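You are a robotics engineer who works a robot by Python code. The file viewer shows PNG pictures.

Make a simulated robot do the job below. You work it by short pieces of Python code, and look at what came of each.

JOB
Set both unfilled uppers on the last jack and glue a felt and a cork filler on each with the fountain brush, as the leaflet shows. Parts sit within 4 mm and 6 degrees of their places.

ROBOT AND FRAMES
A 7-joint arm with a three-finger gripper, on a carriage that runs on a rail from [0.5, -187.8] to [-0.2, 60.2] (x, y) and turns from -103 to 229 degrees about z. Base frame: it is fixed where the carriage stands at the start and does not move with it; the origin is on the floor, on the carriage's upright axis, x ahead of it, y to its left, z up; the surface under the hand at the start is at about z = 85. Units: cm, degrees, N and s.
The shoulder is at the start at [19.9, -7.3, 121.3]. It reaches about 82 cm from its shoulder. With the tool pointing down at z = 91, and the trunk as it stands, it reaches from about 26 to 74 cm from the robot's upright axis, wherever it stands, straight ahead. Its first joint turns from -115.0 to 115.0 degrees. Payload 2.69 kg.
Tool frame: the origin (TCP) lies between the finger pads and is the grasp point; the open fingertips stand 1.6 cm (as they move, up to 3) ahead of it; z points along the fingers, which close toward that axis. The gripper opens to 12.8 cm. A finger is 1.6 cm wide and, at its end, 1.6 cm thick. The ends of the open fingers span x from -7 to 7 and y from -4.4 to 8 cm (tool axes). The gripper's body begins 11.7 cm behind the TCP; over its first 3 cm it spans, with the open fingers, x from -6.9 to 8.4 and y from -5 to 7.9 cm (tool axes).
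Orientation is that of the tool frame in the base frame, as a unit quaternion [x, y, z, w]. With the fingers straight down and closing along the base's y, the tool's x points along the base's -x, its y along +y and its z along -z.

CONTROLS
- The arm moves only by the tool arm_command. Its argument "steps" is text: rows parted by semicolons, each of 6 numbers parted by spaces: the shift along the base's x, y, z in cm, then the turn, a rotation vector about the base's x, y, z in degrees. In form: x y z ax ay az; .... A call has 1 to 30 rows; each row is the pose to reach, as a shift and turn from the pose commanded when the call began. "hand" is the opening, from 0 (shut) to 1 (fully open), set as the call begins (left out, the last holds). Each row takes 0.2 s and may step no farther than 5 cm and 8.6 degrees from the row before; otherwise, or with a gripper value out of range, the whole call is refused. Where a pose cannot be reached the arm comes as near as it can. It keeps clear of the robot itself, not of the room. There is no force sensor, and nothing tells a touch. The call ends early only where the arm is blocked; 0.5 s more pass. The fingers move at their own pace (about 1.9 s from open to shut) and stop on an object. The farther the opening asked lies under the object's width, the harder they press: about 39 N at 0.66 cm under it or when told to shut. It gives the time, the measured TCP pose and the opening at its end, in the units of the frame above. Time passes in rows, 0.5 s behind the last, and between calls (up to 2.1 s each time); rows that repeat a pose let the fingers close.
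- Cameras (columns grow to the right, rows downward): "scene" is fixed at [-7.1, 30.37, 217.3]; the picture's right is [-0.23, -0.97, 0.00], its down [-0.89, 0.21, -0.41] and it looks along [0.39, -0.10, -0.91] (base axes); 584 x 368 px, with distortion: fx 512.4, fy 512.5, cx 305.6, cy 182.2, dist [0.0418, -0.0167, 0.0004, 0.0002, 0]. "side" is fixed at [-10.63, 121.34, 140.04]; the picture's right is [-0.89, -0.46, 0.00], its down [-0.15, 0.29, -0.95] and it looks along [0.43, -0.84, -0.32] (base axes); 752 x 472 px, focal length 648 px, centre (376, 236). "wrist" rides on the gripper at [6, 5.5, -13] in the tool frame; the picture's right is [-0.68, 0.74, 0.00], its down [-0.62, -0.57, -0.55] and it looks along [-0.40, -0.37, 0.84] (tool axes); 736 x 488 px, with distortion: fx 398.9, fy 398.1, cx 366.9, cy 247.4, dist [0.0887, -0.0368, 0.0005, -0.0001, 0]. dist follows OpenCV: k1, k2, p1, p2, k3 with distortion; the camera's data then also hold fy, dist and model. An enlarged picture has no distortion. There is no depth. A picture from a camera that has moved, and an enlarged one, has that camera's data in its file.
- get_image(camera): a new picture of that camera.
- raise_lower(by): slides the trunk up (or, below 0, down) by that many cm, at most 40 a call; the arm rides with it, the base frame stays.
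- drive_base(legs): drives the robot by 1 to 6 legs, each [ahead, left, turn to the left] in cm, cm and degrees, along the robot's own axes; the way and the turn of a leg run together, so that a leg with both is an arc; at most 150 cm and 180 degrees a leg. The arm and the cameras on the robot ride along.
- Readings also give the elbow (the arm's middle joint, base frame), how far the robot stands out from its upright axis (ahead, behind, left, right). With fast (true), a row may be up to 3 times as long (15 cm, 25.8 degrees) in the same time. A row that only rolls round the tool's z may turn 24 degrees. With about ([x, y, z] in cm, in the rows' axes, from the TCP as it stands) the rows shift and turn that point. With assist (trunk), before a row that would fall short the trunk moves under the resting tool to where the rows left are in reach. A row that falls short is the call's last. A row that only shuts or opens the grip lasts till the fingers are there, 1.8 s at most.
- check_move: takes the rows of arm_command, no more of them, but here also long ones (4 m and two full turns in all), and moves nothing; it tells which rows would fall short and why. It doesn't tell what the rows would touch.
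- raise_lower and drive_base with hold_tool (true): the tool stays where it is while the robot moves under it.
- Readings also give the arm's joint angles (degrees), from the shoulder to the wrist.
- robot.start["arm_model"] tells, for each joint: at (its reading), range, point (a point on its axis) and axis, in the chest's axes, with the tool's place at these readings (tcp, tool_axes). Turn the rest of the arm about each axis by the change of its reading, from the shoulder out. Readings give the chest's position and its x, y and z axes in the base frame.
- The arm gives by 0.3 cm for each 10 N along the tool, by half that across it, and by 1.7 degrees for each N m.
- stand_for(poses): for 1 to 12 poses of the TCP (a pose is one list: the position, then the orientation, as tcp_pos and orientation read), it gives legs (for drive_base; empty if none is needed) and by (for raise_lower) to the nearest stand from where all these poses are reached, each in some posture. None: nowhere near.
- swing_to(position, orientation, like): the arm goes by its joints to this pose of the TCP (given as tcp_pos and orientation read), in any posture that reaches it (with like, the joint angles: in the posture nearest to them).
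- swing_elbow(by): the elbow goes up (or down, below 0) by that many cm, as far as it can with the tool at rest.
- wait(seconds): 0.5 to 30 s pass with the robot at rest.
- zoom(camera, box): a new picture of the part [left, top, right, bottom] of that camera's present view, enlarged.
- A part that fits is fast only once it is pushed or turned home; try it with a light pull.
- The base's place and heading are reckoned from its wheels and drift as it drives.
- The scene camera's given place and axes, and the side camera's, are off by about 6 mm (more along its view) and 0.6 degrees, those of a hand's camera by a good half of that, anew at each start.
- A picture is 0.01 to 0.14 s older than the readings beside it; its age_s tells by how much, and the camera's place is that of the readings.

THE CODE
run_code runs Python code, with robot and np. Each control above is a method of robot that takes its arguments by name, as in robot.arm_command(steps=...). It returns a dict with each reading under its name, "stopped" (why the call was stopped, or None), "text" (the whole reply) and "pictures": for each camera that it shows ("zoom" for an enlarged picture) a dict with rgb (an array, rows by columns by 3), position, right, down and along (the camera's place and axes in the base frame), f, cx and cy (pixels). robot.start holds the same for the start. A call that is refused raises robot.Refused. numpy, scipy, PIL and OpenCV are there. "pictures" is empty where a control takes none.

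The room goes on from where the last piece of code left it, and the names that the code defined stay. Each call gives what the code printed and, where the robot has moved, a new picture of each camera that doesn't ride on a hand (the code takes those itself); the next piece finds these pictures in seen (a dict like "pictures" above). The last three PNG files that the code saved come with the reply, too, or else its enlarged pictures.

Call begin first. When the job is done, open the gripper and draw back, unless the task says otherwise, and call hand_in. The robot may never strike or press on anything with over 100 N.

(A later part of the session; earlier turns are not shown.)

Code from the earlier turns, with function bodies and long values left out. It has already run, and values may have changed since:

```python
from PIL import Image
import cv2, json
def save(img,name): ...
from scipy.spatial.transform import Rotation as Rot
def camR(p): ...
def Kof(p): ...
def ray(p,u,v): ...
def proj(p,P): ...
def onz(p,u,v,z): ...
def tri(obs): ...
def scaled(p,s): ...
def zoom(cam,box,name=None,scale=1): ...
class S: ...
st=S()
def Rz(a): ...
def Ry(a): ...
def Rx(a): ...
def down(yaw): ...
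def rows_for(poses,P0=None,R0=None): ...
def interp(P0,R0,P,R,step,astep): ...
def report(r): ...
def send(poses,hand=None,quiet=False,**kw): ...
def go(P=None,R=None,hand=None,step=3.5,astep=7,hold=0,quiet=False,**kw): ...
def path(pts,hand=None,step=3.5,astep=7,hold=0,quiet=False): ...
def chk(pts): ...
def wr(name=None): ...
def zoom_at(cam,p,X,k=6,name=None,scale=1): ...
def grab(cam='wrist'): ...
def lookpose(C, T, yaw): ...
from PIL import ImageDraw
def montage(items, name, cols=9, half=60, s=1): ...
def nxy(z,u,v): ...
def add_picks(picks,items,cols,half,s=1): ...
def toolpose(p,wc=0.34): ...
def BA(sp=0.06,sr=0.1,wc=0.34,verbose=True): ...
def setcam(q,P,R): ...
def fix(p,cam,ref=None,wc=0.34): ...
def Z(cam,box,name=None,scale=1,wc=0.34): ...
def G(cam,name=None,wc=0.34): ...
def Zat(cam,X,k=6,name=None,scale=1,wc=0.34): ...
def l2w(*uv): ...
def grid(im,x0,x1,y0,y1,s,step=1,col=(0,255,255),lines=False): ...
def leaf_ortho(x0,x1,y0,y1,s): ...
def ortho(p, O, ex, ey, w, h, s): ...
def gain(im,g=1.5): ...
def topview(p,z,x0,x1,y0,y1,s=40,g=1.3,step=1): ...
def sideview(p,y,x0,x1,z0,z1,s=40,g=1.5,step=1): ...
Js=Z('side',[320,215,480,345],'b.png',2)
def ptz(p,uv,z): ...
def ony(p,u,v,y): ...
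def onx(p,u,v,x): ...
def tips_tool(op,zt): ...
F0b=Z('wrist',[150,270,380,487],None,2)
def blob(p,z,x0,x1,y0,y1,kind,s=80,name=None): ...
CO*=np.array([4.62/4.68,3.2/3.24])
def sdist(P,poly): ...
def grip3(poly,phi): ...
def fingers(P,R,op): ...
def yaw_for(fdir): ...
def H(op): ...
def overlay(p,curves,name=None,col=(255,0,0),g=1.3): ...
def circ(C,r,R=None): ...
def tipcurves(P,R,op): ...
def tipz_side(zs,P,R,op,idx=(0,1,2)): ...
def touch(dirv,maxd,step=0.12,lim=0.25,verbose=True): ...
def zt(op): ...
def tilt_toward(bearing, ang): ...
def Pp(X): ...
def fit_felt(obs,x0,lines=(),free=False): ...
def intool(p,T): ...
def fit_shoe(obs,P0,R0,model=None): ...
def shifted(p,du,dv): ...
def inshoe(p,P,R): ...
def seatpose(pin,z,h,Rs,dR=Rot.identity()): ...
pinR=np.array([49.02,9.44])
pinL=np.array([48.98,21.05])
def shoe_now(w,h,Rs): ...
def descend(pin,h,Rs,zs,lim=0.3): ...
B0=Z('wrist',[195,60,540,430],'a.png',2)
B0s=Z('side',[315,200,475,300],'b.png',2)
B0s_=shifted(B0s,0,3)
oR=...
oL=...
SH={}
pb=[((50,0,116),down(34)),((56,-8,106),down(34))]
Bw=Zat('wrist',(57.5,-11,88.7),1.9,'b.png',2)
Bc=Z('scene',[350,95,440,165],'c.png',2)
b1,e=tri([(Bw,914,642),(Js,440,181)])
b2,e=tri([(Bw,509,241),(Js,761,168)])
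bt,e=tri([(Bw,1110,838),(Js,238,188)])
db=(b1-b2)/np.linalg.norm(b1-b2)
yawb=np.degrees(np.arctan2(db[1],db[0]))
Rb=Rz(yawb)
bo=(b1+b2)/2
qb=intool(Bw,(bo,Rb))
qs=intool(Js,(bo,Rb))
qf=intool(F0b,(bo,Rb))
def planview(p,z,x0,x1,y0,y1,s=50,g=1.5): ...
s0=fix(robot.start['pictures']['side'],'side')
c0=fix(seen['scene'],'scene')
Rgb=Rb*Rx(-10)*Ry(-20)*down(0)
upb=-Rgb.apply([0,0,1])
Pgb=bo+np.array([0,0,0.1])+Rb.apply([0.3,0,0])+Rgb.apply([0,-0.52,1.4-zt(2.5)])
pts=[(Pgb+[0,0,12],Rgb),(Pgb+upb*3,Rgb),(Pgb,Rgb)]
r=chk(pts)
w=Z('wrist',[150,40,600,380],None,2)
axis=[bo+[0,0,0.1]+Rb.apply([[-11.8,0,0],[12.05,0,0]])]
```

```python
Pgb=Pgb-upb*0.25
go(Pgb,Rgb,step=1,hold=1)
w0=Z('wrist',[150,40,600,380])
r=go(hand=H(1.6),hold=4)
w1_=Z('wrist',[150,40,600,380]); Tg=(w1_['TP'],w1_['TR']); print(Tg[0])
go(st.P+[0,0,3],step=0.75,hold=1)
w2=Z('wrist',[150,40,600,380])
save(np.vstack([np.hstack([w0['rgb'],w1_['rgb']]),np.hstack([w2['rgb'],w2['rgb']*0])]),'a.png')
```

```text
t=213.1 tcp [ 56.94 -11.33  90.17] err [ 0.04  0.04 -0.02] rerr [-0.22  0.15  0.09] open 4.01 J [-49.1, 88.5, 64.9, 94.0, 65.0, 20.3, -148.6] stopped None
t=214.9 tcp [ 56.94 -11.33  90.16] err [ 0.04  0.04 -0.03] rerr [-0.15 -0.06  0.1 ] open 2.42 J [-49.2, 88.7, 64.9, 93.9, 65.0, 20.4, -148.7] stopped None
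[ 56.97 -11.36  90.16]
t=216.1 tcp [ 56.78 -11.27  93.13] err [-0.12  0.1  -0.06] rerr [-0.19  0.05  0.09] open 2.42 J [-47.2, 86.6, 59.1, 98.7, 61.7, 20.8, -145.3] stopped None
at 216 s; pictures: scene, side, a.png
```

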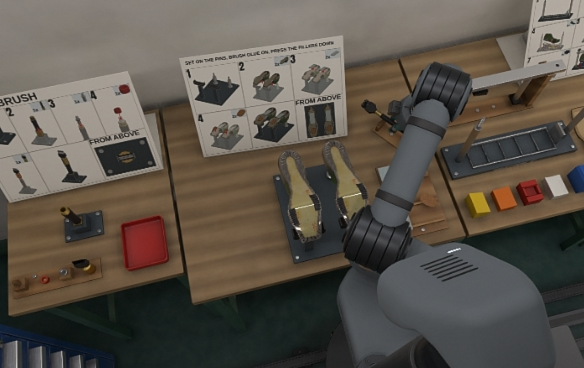

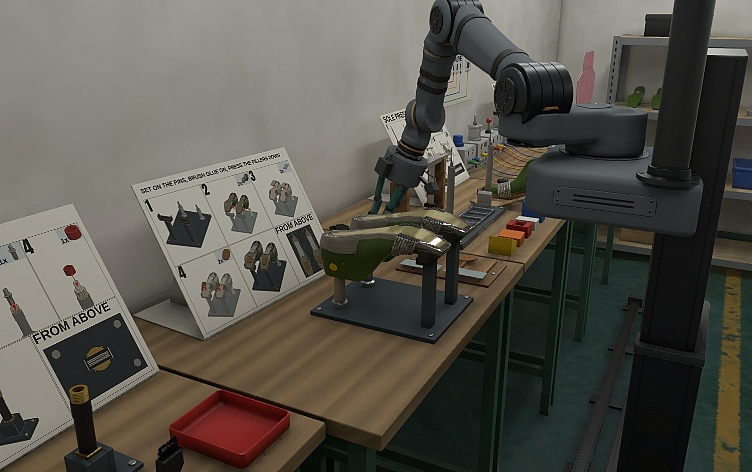

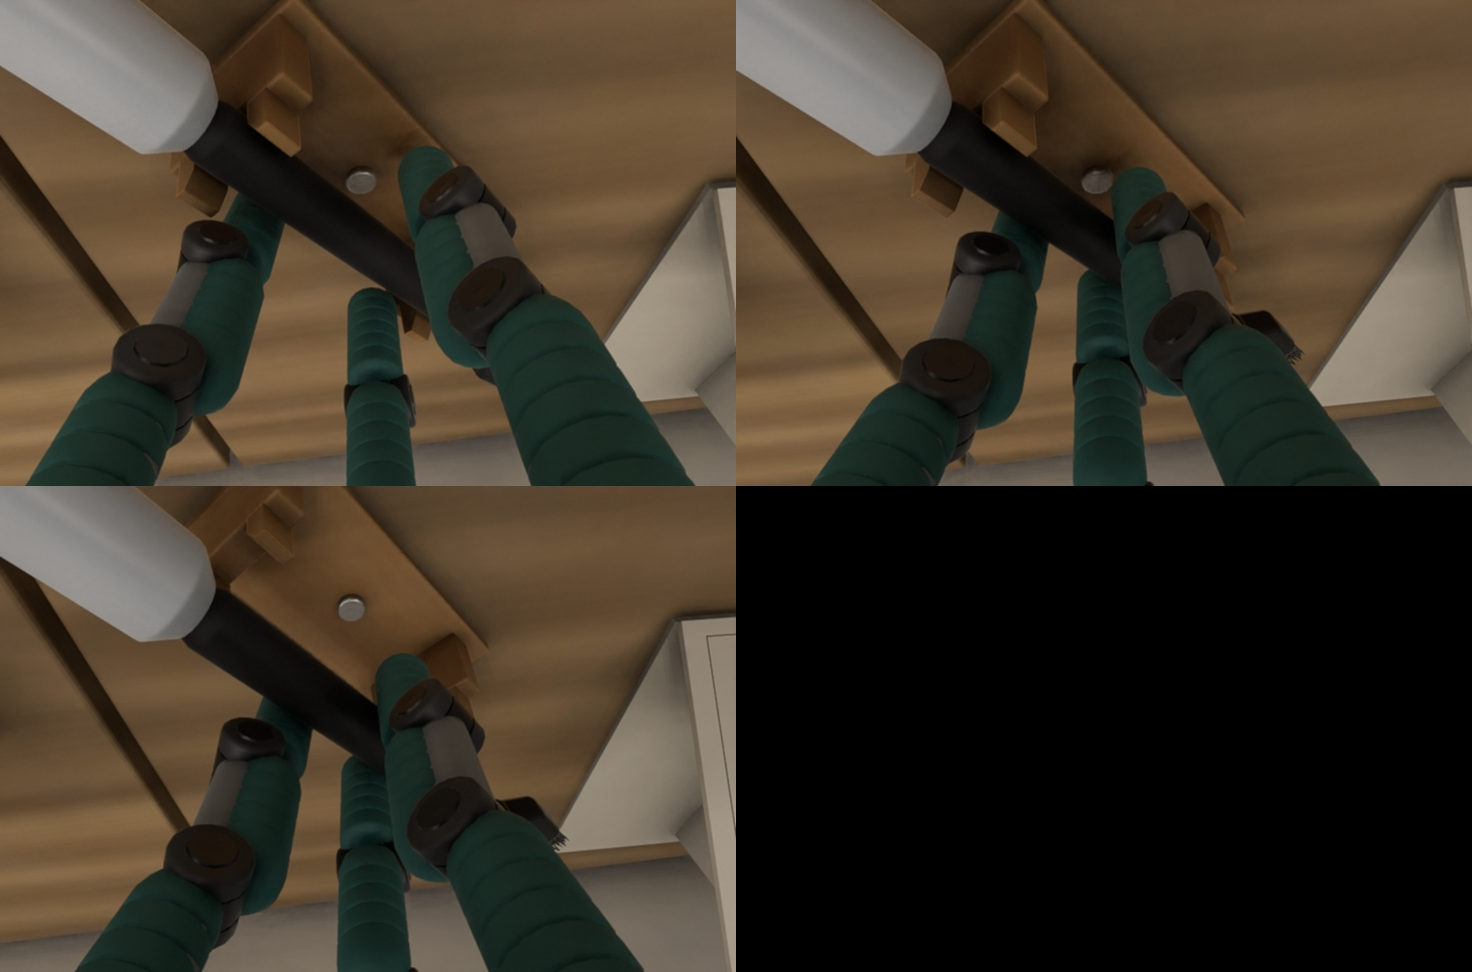

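```python
Rh_t=Rgb.inv()*Rb*Rx(-10); tip_t=Tg[1].inv().apply(bo+[0,0,0.1]+Rb.apply([12.05,0,0])-Tg[0]); print(tip_t)
def brushpose(X,Rh):
    R=Rh*Rh_t.inv(); return np.array(X,float)-R.apply(tip_t),R
def RH(slope,beta=55,bear=-90): return Ry(slope)*Rz(bear)*Ry(beta)
way=[((56,-9,104),Rgb),((53,-4,116),Rb*Ry(-10)*down(0)),((48,14,116),Rz(-30)*Ry(-10)*down(0)),((45,24,116),Rz(-90)*Ry(-10)*down(0))]
work=[brushpose((42.8,9.4,106),RH(13)),brushpose((46.5,9.4,101.4),RH(13)),brushpose((39,9.4,103),RH(13)),brushpose((33.5,9.4,105),RH(-10.5)),brushpose((31,9.4,103),RH(-10.5)),brushpose((31,21,103),RH(-10.5)),brushpose((46,21,103),RH(13))]
for P,R in work: print(P,P-28*R.apply([0,0,1]),'bulb',P+R.apply(tip_t+Rh_t.apply([-23.9,0,0])))
r=chk(way); assert 'every row' in r['text']
path(way,step=2.5,astep=5,hold=1)
chk(work)
```

```text
[-11.     0.52   5.25]
[ 44.68  15.4  116.45] [ 49.84  -0.66 138.8 ] bulb [ 47.2   23.11 125.08]
[ 48.38  15.4  111.85] [ 53.54  -0.66 134.2 ] bulb [ 50.9   23.11 120.48]
[ 40.88  15.4  113.45] [ 46.04  -0.66 135.8 ] bulb [ 43.4   23.11 122.08]
[ 31.05  15.4  115.34] [ 26.87  -0.66 137.89] bulb [ 29.93  23.11 124.25]
[ 28.55  15.4  113.34] [ 24.37  -0.66 135.89] bulb [ 27.43  23.11 122.25]
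[ 28.55  27.   113.34] [ 24.37  10.94 135.89] bulb [ 27.43  34.71 122.25]
[ 47.88  27.   113.45] [ 53.04  10.94 135.8 ] bulb [ 50.4   34.71 122.08]
every row is in reach
t=224.2 tcp [ 44.97  24.18 115.91] err [-0.03  0.18 -0.09] rerr [-0.23  0.01  0.16] open 2.42 J [-71.4, 48.8, 24.2, 96.0, -31.6, 75.6, 96.2] stopped None
every row is in reach
at 224 s; pictures: scene, side
```

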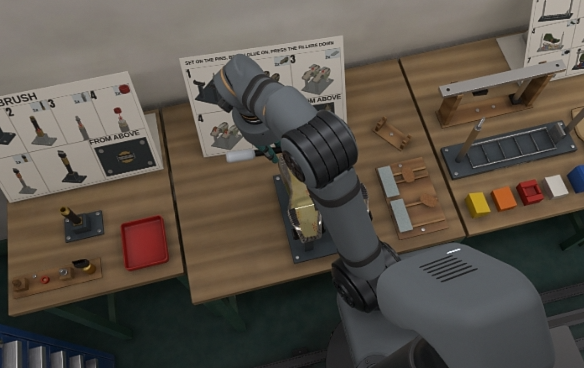

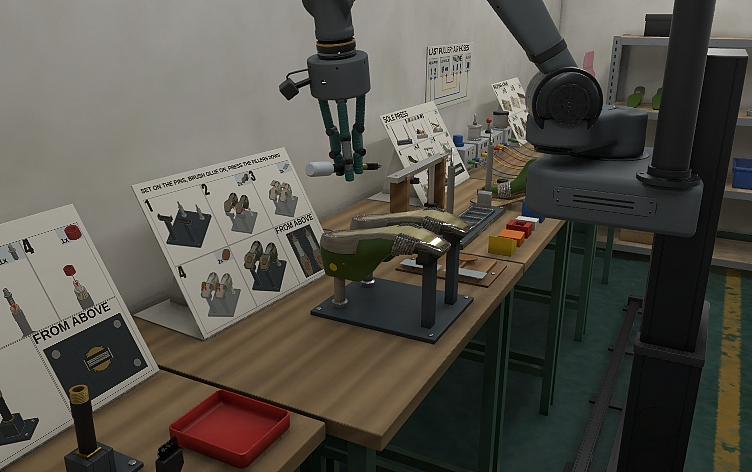

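```python
def sole(n,xs,y=0):
    # point on the sole (xs: along the last from the pin) and its slope
    if xs>-11.5: z=8.48+(-0.4-xs)*0.229; sl=12.9
    else: z=10.74+(xs+16.58)*0.187; sl=-10.6
    P,R=SH[n]; return P+R.apply([xs,y,z]),sl
def nrm(sl): return Ry(sl).apply([0,0,1])
X,sl=sole('L',-6.18); print(X,sole('L',-16.58),sole('R',-6.18),sole('R',-16.58))
go(*brushpose(X+nrm(sl)*6,RH(sl)),step=2,astep=5)
go(*brushpose(X+nrm(sl)*2,RH(sl)),step=1.5,hold=2)
w=Z('wrist',[380,150,620,340],None,2,wc=0); Tn=(w['TP'],w['TR'])
def tipbox(T):
    c=np.array([[0,-1.3,-0.45],[0,1.3,-0.45],[0,1.3,0.45],[0,-1.3,0.45],[0,-1.3,-0.45]])
    return T[0]+T[1].apply(tip_t+Rh_t.apply(c))
s=Zat('side',X+[0,0,2],6,None,2); c=Zat('scene',X+[0,0,2],5,None,2)
overlay(w,[tipbox(Tn)],'a.png'); overlay(s,[tipbox(Tn)],'b.png',g=1.8); overlay(c,[tipbox(Tn)],'c.png',g=1.6);
```

```text
[ 42.79  21.01 102.21] (array([ 32.38,  20.89, 103.11]), -10.6) (array([ 42.84,   9.27, 102.19]), 12.9) (array([ 32.44,   9.15, 103.11]), -10.6)
t=226.8 tcp [ 46.    27.07 118.48] err [ 0.01  0.06 -0.04] rerr [-0.17 -0.05 -0.01] open 2.42 J [-53.4, 56.0, 24.4, 102.9, 12.0, 84.6, 49.4] stopped None
t=228.0 tcp [ 45.09  27.12 114.52] err [-0.    0.11 -0.1 ] rerr [-0.16 -0.17 -0.14] open 2.42 J [-55.6, 58.8, 28.0, 107.8, 16.7, 76.6, 46.3] stopped None
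at 228 s; pictures: scene, side, a.png, b.png, c.png
```

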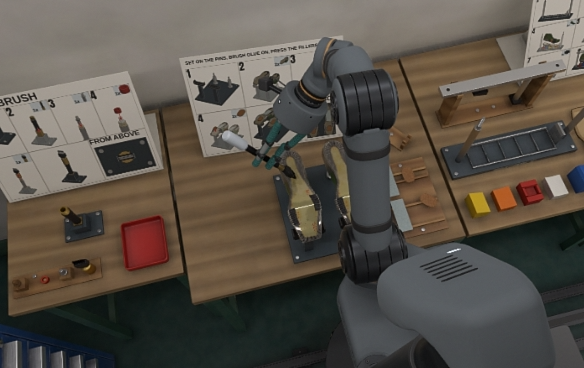

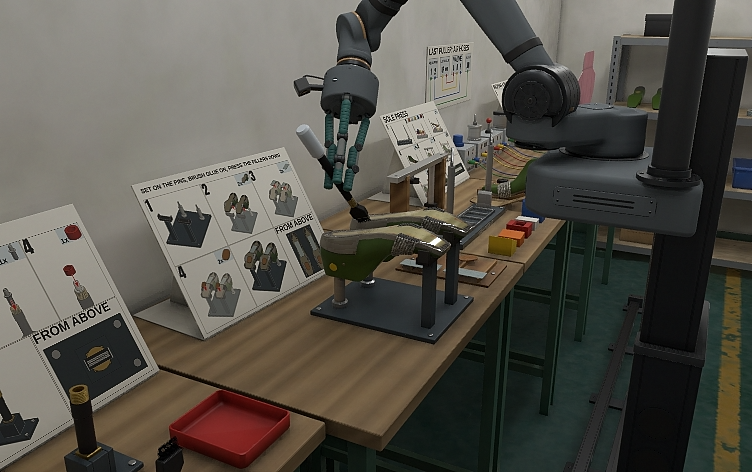

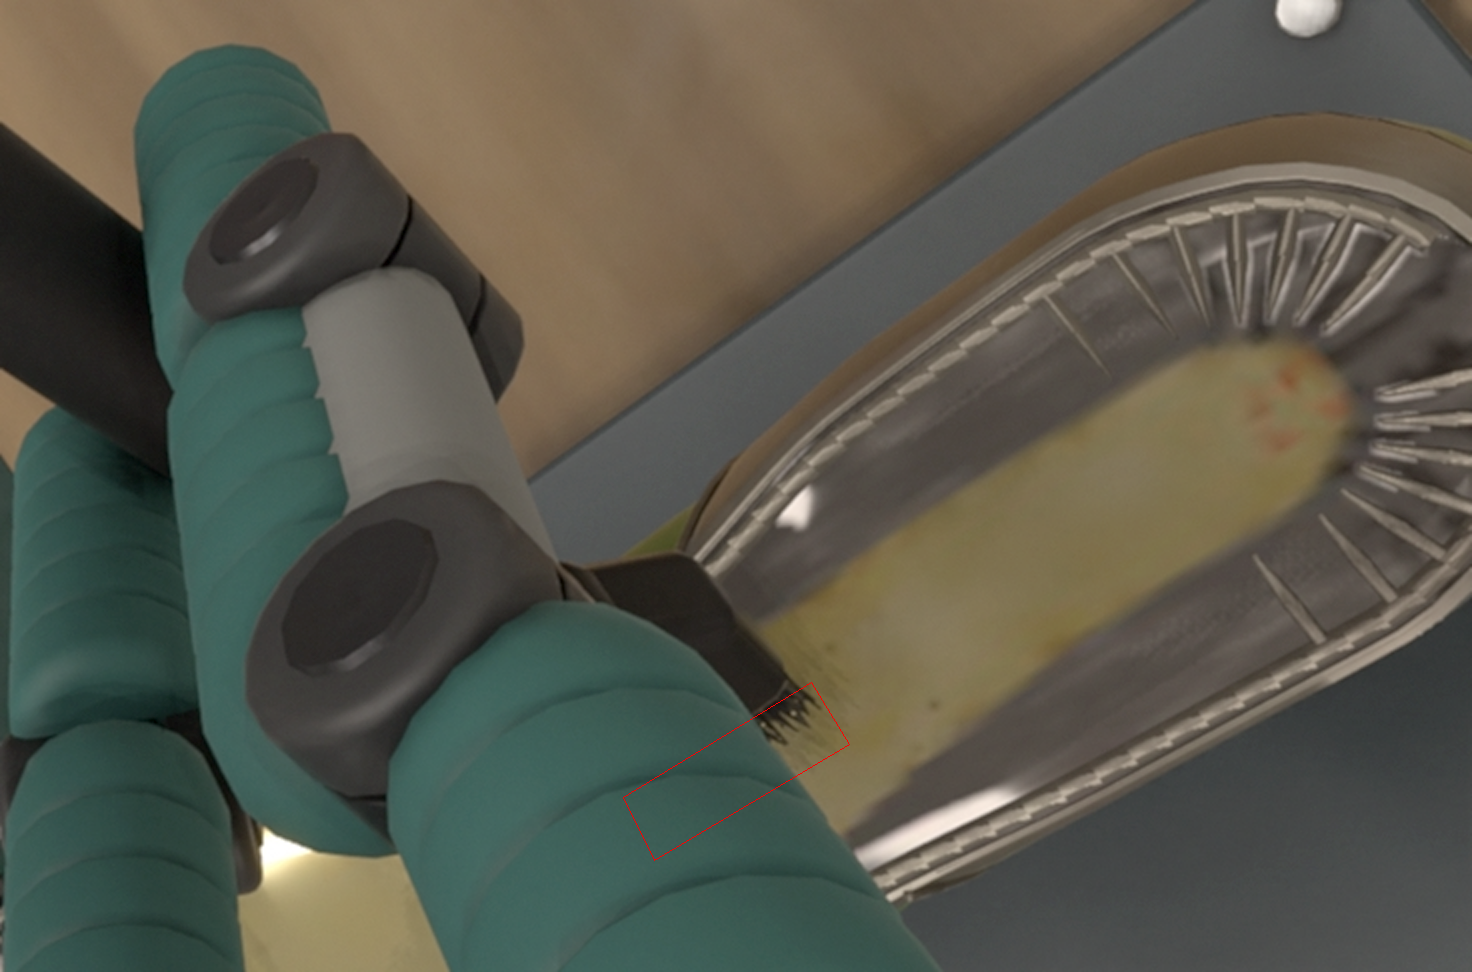

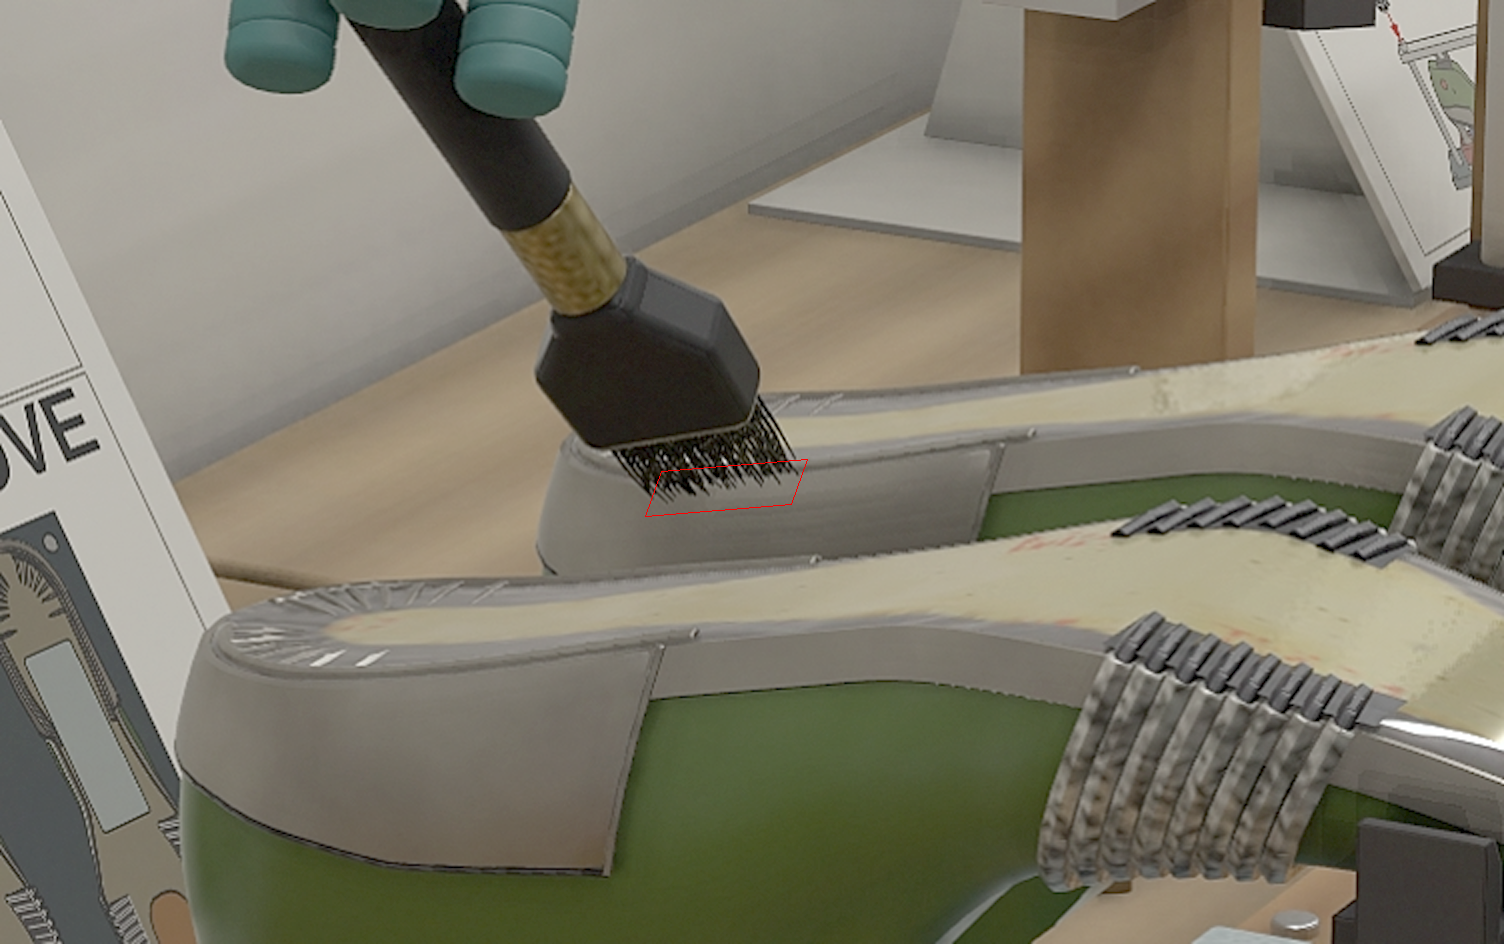

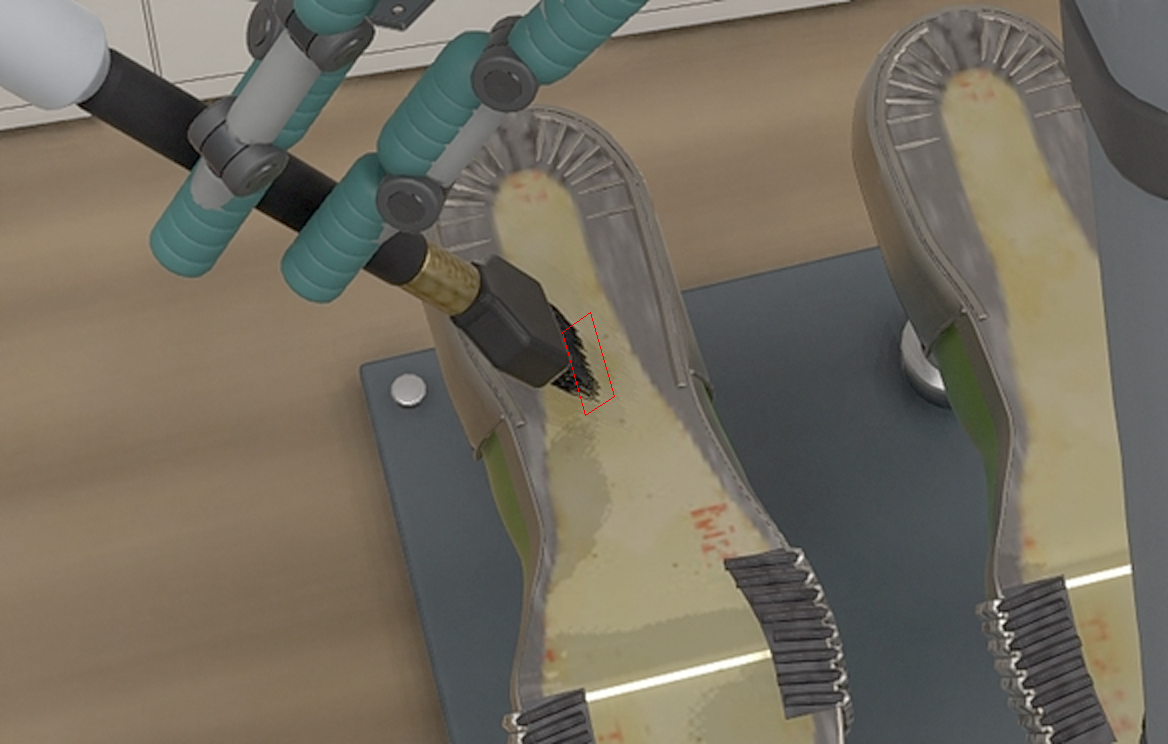

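```python
Rh_t=Rh_t*Rx(-5)
def track(ref,new,box):
    l,t,r_,b=box; g=lambda p:cv2.cvtColor(p['rgb'],cv2.COLOR_RGB2GRAY).astype(np.float32)
    m=cv2.matchTemplate(g(new),g(ref)[t:b,l:r_],cv2.TM_CCOEFF_NORMED); _,mx,_,(u,v)=cv2.minMaxLoc(m)
    du=(m[v,u-1]-m[v,u+1])/(2*(m[v,u-1]-2*m[v,u]+m[v,u+1])); dv=(m[v-1,u]-m[v+1,u])/(2*(m[v-1,u]-2*m[v,u]+m[v+1,u]))
    return np.array([u+du-l,v+dv-t,mx])
sbox=[int(v) for v in (315,190,415,253)]
seq=[]
for h in (0.8,0.4,0.2,0.0,-0.15):
    r=go(*brushpose(X+nrm(sl)*h,RH(sl)),step=0.6,quiet=True)
    s=Z('side',sbox); w=Z('wrist',[380,150,620,340]); seq.append((h,s,w))
    print(h,np.array(r['tcp_pos'])-st.P,(Rot.from_quat(r['orientation'])*st.R.inv()).as_rotvec(degrees=True))
save(gain(np.vstack([np.hstack([seq[1][1]['rgb'],seq[2][1]['rgb']]),np.hstack([seq[3][1]['rgb'],seq[4][1]['rgb']])]),1.7),'a.png')
save(gain(np.vstack([np.hstack([seq[1][2]['rgb'],seq[2][2]['rgb']]),np.hstack([seq[3][2]['rgb'],seq[4][2]['rgb']])]),1.4),'b.png')
```

```text
0.8 [ 0.09  0.04 -0.02] [-0.35 -0.02 -0.06]
0.4 [ 0.11  0.02 -0.15] [-0.33  0.08  0.14]
0.2 [ 0.07 -0.04  0.02] [-0.33  0.01 -0.14]
0.0 [ 0.04 -0.03  0.23] [-0.35 -0.23  0.05]
-0.15 [ 0.07 -0.03  0.36] [-0.19 -0.24  0.03]
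at 231 s; pictures: scene, side, a.png, b.png
```

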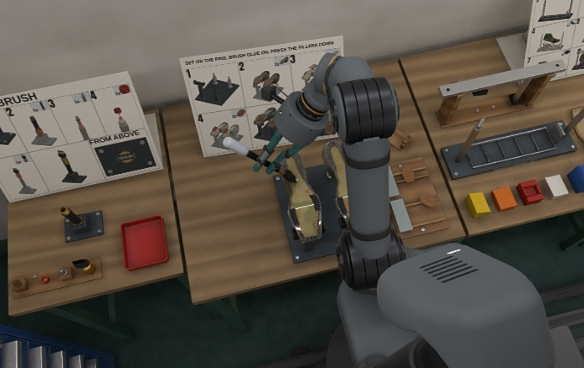

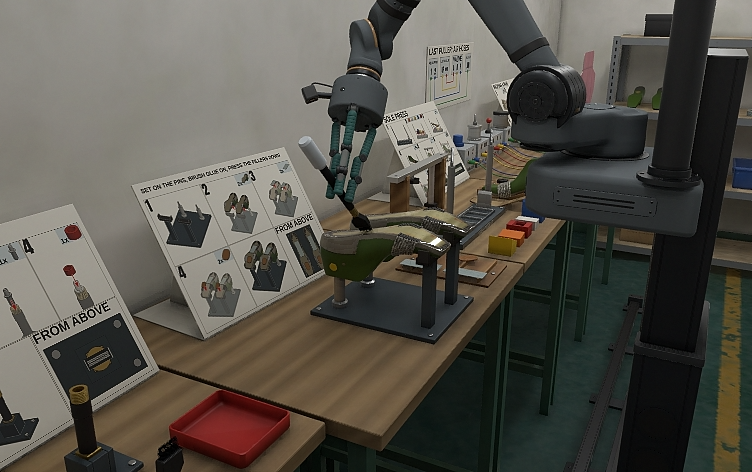

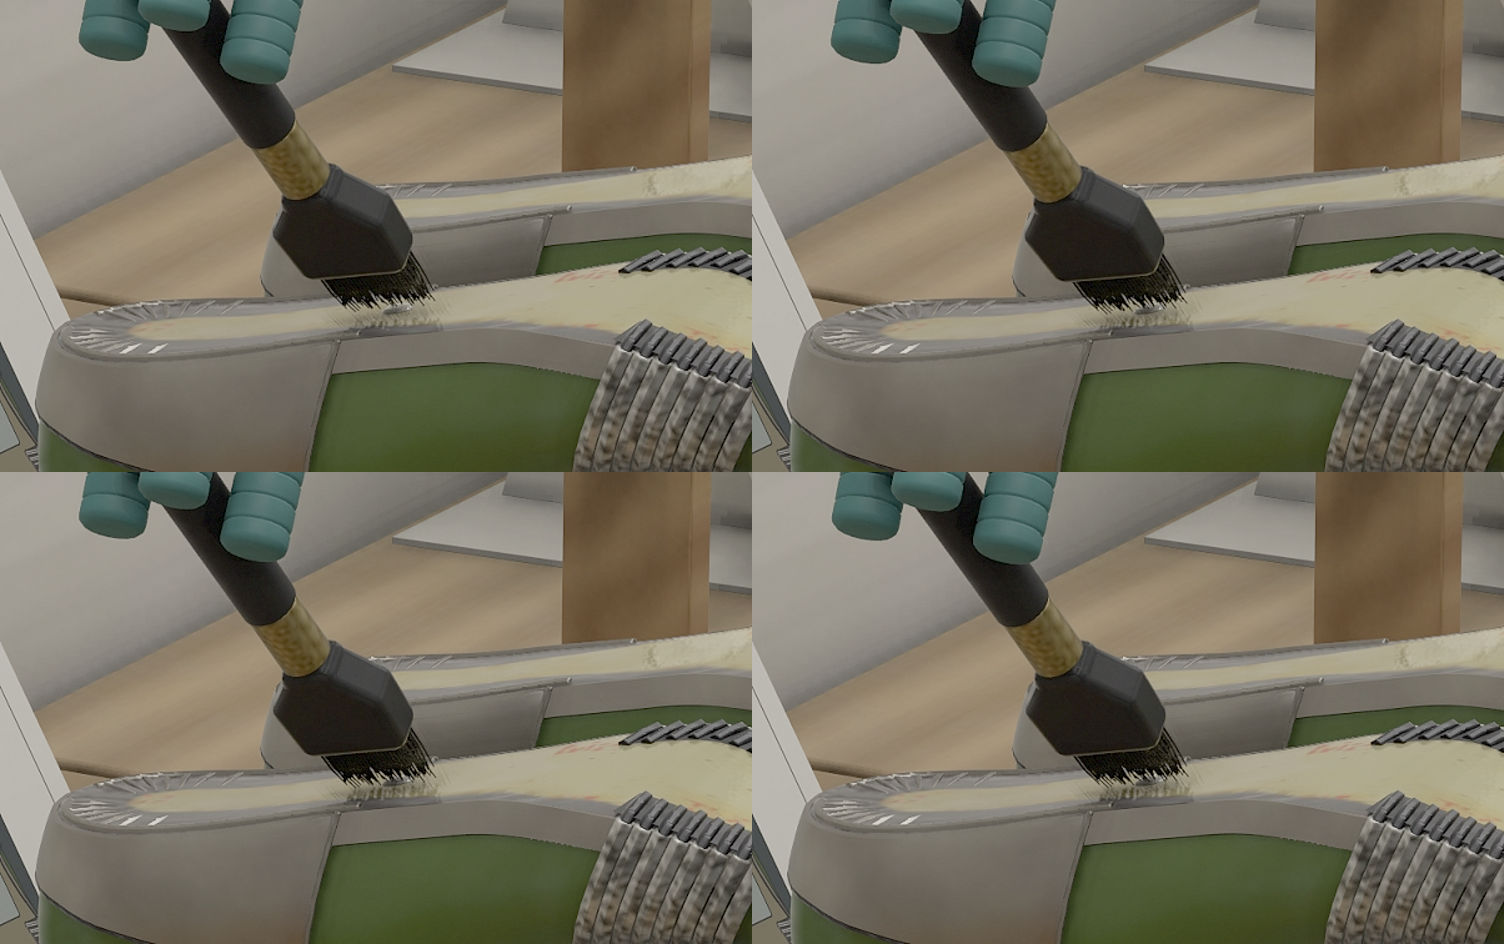

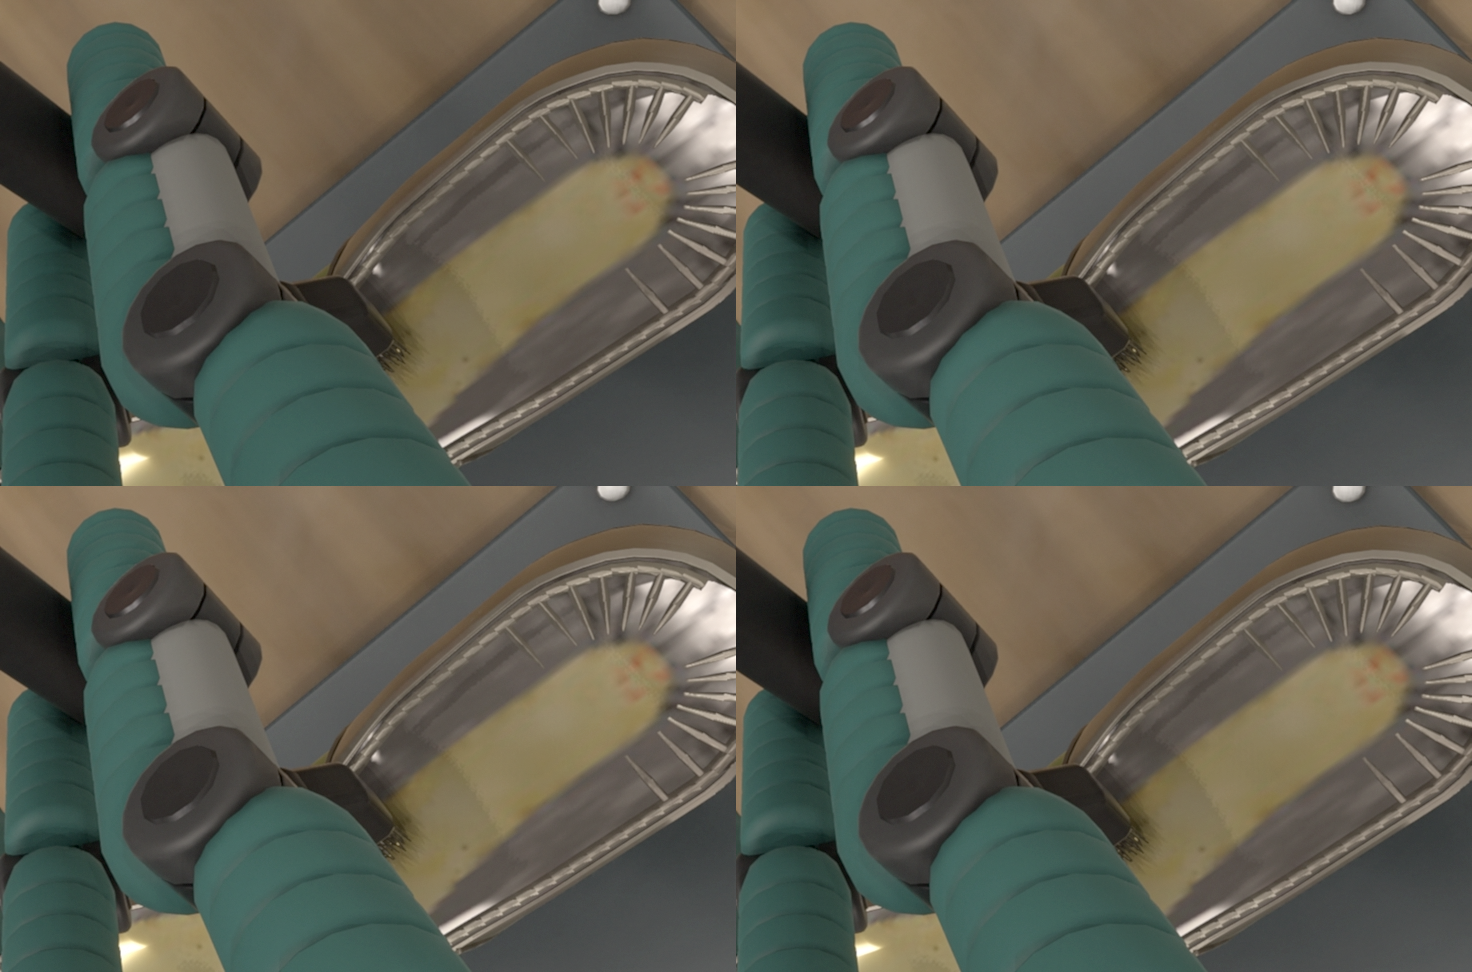

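```python
go(*brushpose(X+nrm(sl)*3+[-3,0,0.7],RH(sl)),step=1,hold=1)
s=Zat('side',X,8,None,2); save(gain(s['rgb'],1.5),'b.png'); c=Zat('scene',X,6,None,2); save(gain(c['rgb'],1.3),'c.png')
w=Zat('wrist',X,4,None,2); save(gain(w['rgb'],1.3),'a.png')
```

```text
t=232.5 tcp [ 42.4   27.04 116.04] err [ 0.19 -0.01 -0.25] rerr [ 0.01 -0.03 -0.09] open 2.42 J [-60.1, 64.7, 19.3, 117.2, 20.2, 71.5, 47.3] stopped None
at 233 s; pictures: scene, side, b.png, c.png, a.png
```

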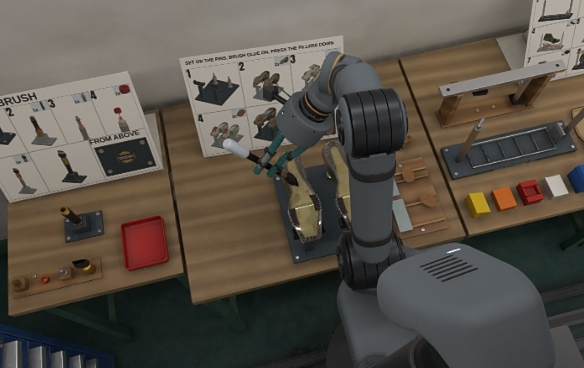

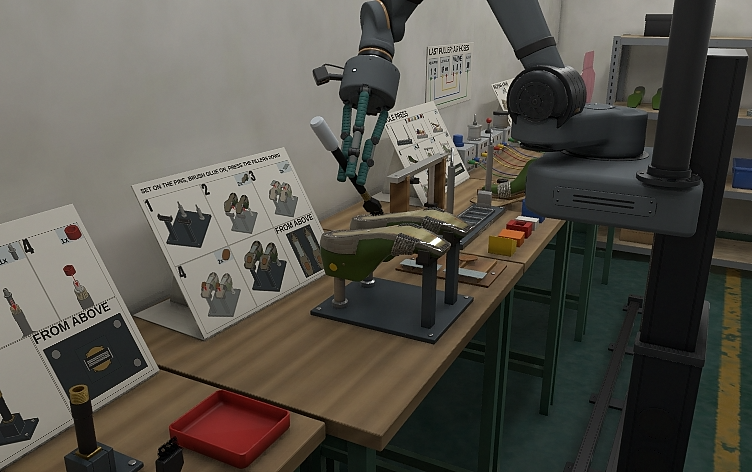

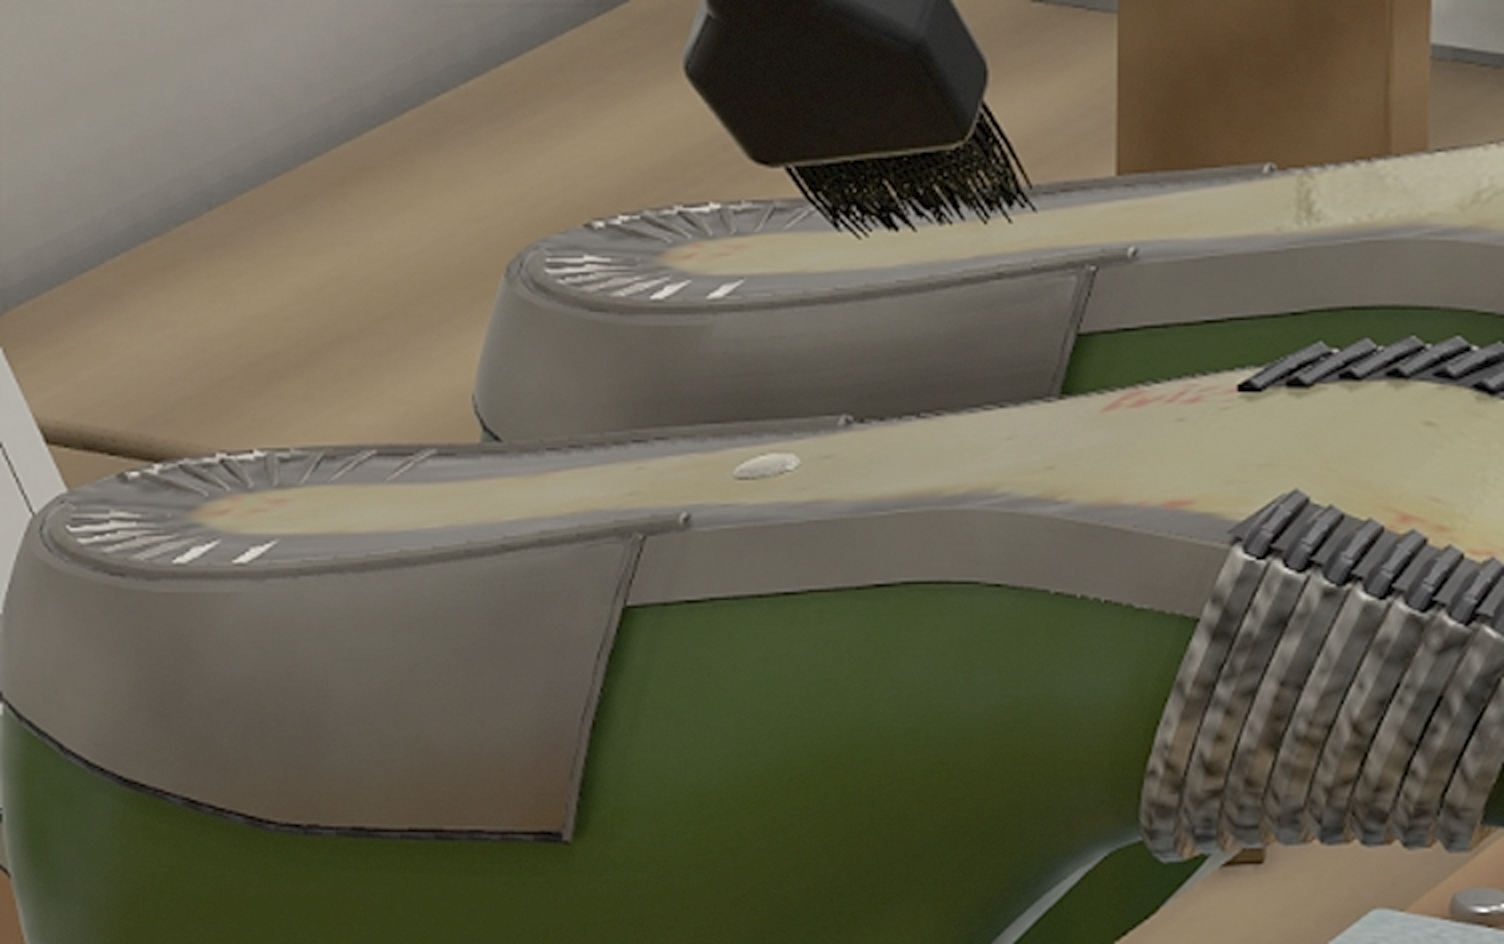

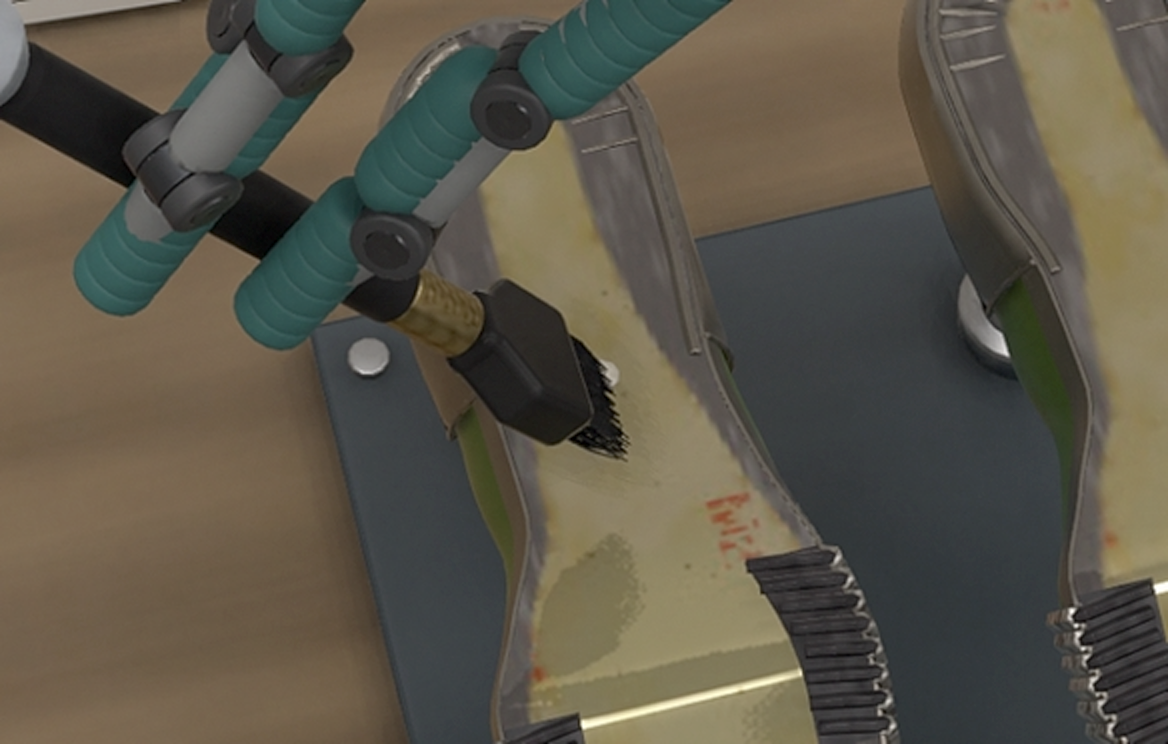

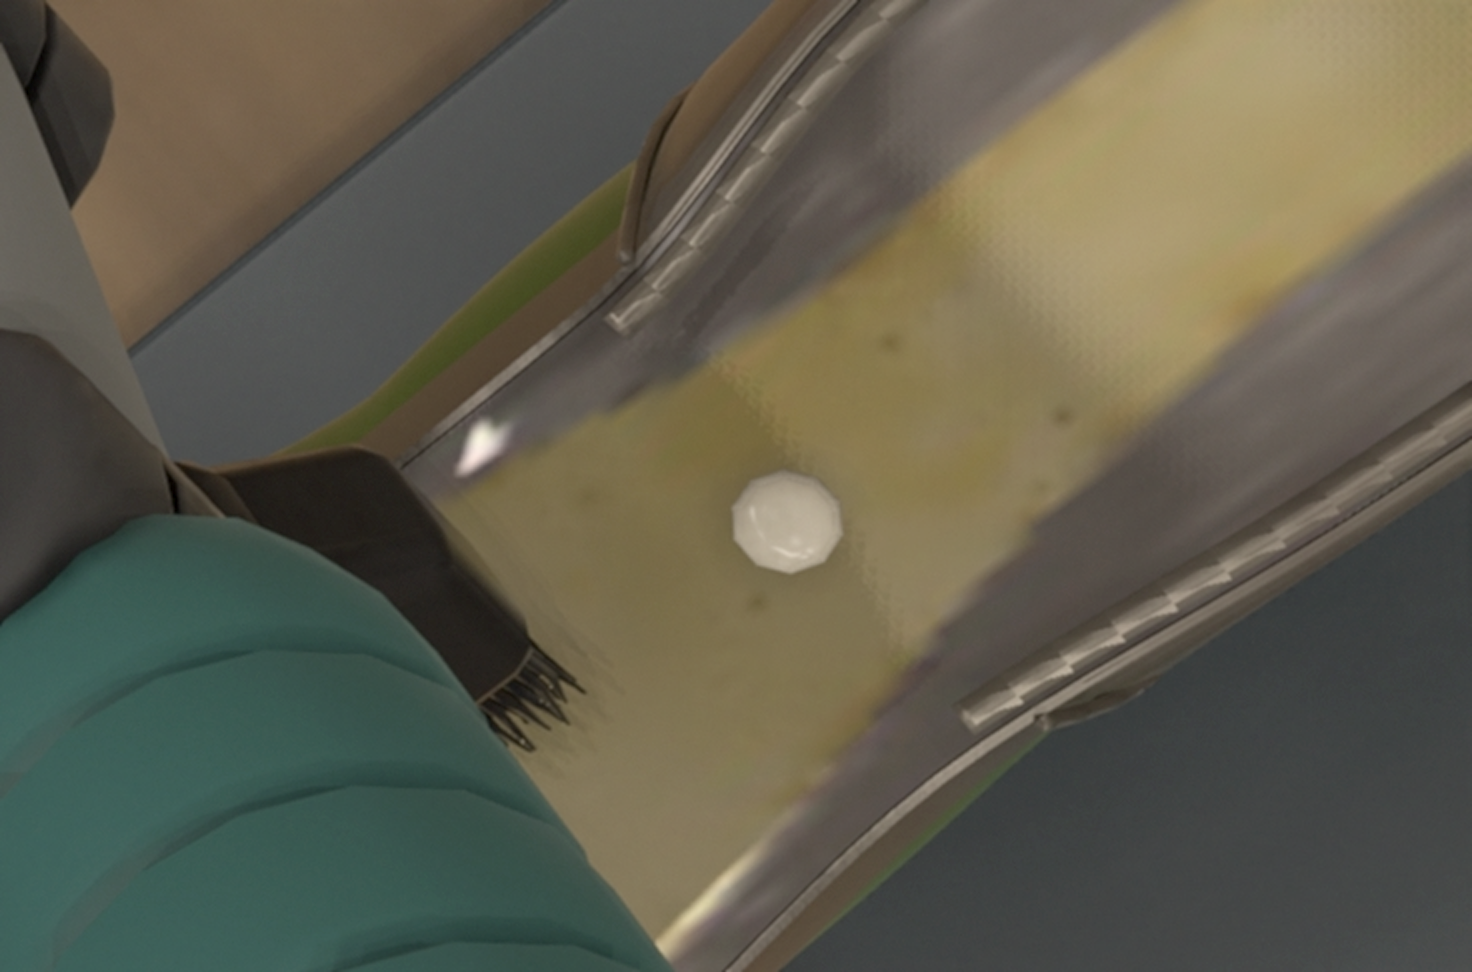

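```python
def onsole(p,u,v,n,xs):
    X,sl=sole(n,xs); N=nrm(sl); o,d=ray(p,u,v); Q=o+d*((X-o)@N)/(d@N); return SH[n][1].inv().apply(Q-SH[n][0])
print(onsole(w,787,521,'L',-6))
def stroke(n,pts,h=0.27,speed=2.0,lift=2.5,quiet=False):
    ps=[]
    for xs,y in pts:
        X,sl=sole(n,xs,y); ps.append(brushpose(X+nrm(sl)*h,RH(sl)))
    N=nrm(sl)
    path([(ps[0][0]+N*lift,ps[0][1]),(ps[0][0]+N*0.6,ps[0][1])],step=1.5,astep=4,quiet=True)
    path(ps,step=speed*0.2,hold=1,quiet=quiet)
    go(ps[-1][0]+N*lift,step=1.0,quiet=True)
def soleview(p,n,x0=-21,x1=2,s=55,g=1.25):
    # rectified look at the sole, heel at the left
    xs=np.arange(x1,x0,-1/s); ys=np.arange(4,-4,-1/s)
    zz=np.minimum(8.48+(-0.4-xs)*0.229,10.74+(xs+16.58)*0.187); zz=np.minimum(zz,11.25)
    Pm=np.stack(np.broadcast_arrays(xs[None,:],ys[:,None],zz[None,:]),-1); Pw=SH[n][0]+Pm@SH[n][1].as_matrix().T
    c=(Pw-p['position'])@camR(p).T; x=c[...,0]/c[...,2];y=c[...,1]/c[...,2]
    if p.get('dist') is not None:
        k1,k2,p1,p2,k3=p['dist']; r2=x*x+y*y; f=1+k1*r2+k2*r2*r2; x,y=x*f,y*f
    im=cv2.remap(p['rgb'],(x*p['f']+p['cx']).astype(np.float32),(y*p.get('fy',p['f'])+p['cy']).astype(np.float32),cv2.INTER_LINEAR)
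    im=Image.fromarray(gain(im,g)); d=ImageDraw.Draw(im)
    f=lambda Q:[((x1-a)*s,(4-b)*s) for a,b in Q]
    d.line(f([(FX+a*4.44,b*1.78) for a,b in ((-1,-1),(-1,1),(1,1),(1,-1),(-1,-1))]),fill=(255,0,0))
    d.line(f(np.stack([CX+CO[:,0]*0.983,CY+CO[:,1]],1)),fill=(255,0,0))
    return np.array(im)
FX,CX,CY=-6.18,-16.58,-0.1
stroke('L',[(FX-3.5,0),(FX+3.5,0)])
go(st.P+[5,0,2],quiet=True)
c=Zat('scene',sole('L',-9)[0],4.2,None,2); s=Zat('side',X,7,None,2); save(gain(s['rgb'],1.5),'b.png'); save(soleview(c,'L'),'c.png'); w=G('wrist','a.png')
```

```text
[-6.15 -0.33  9.8 ]
t=237.8 tcp [ 48.25  27.12 111.98] err [ 0.14  0.02 -0.16] rerr [0.01 0.04 0.19] open 2.42 J [-58.6, 62.1, 33.0, 104.6, 21.7, 69.7, 47.6] stopped None
at 240 s; pictures: scene, side, b.png, c.png, a.png
```

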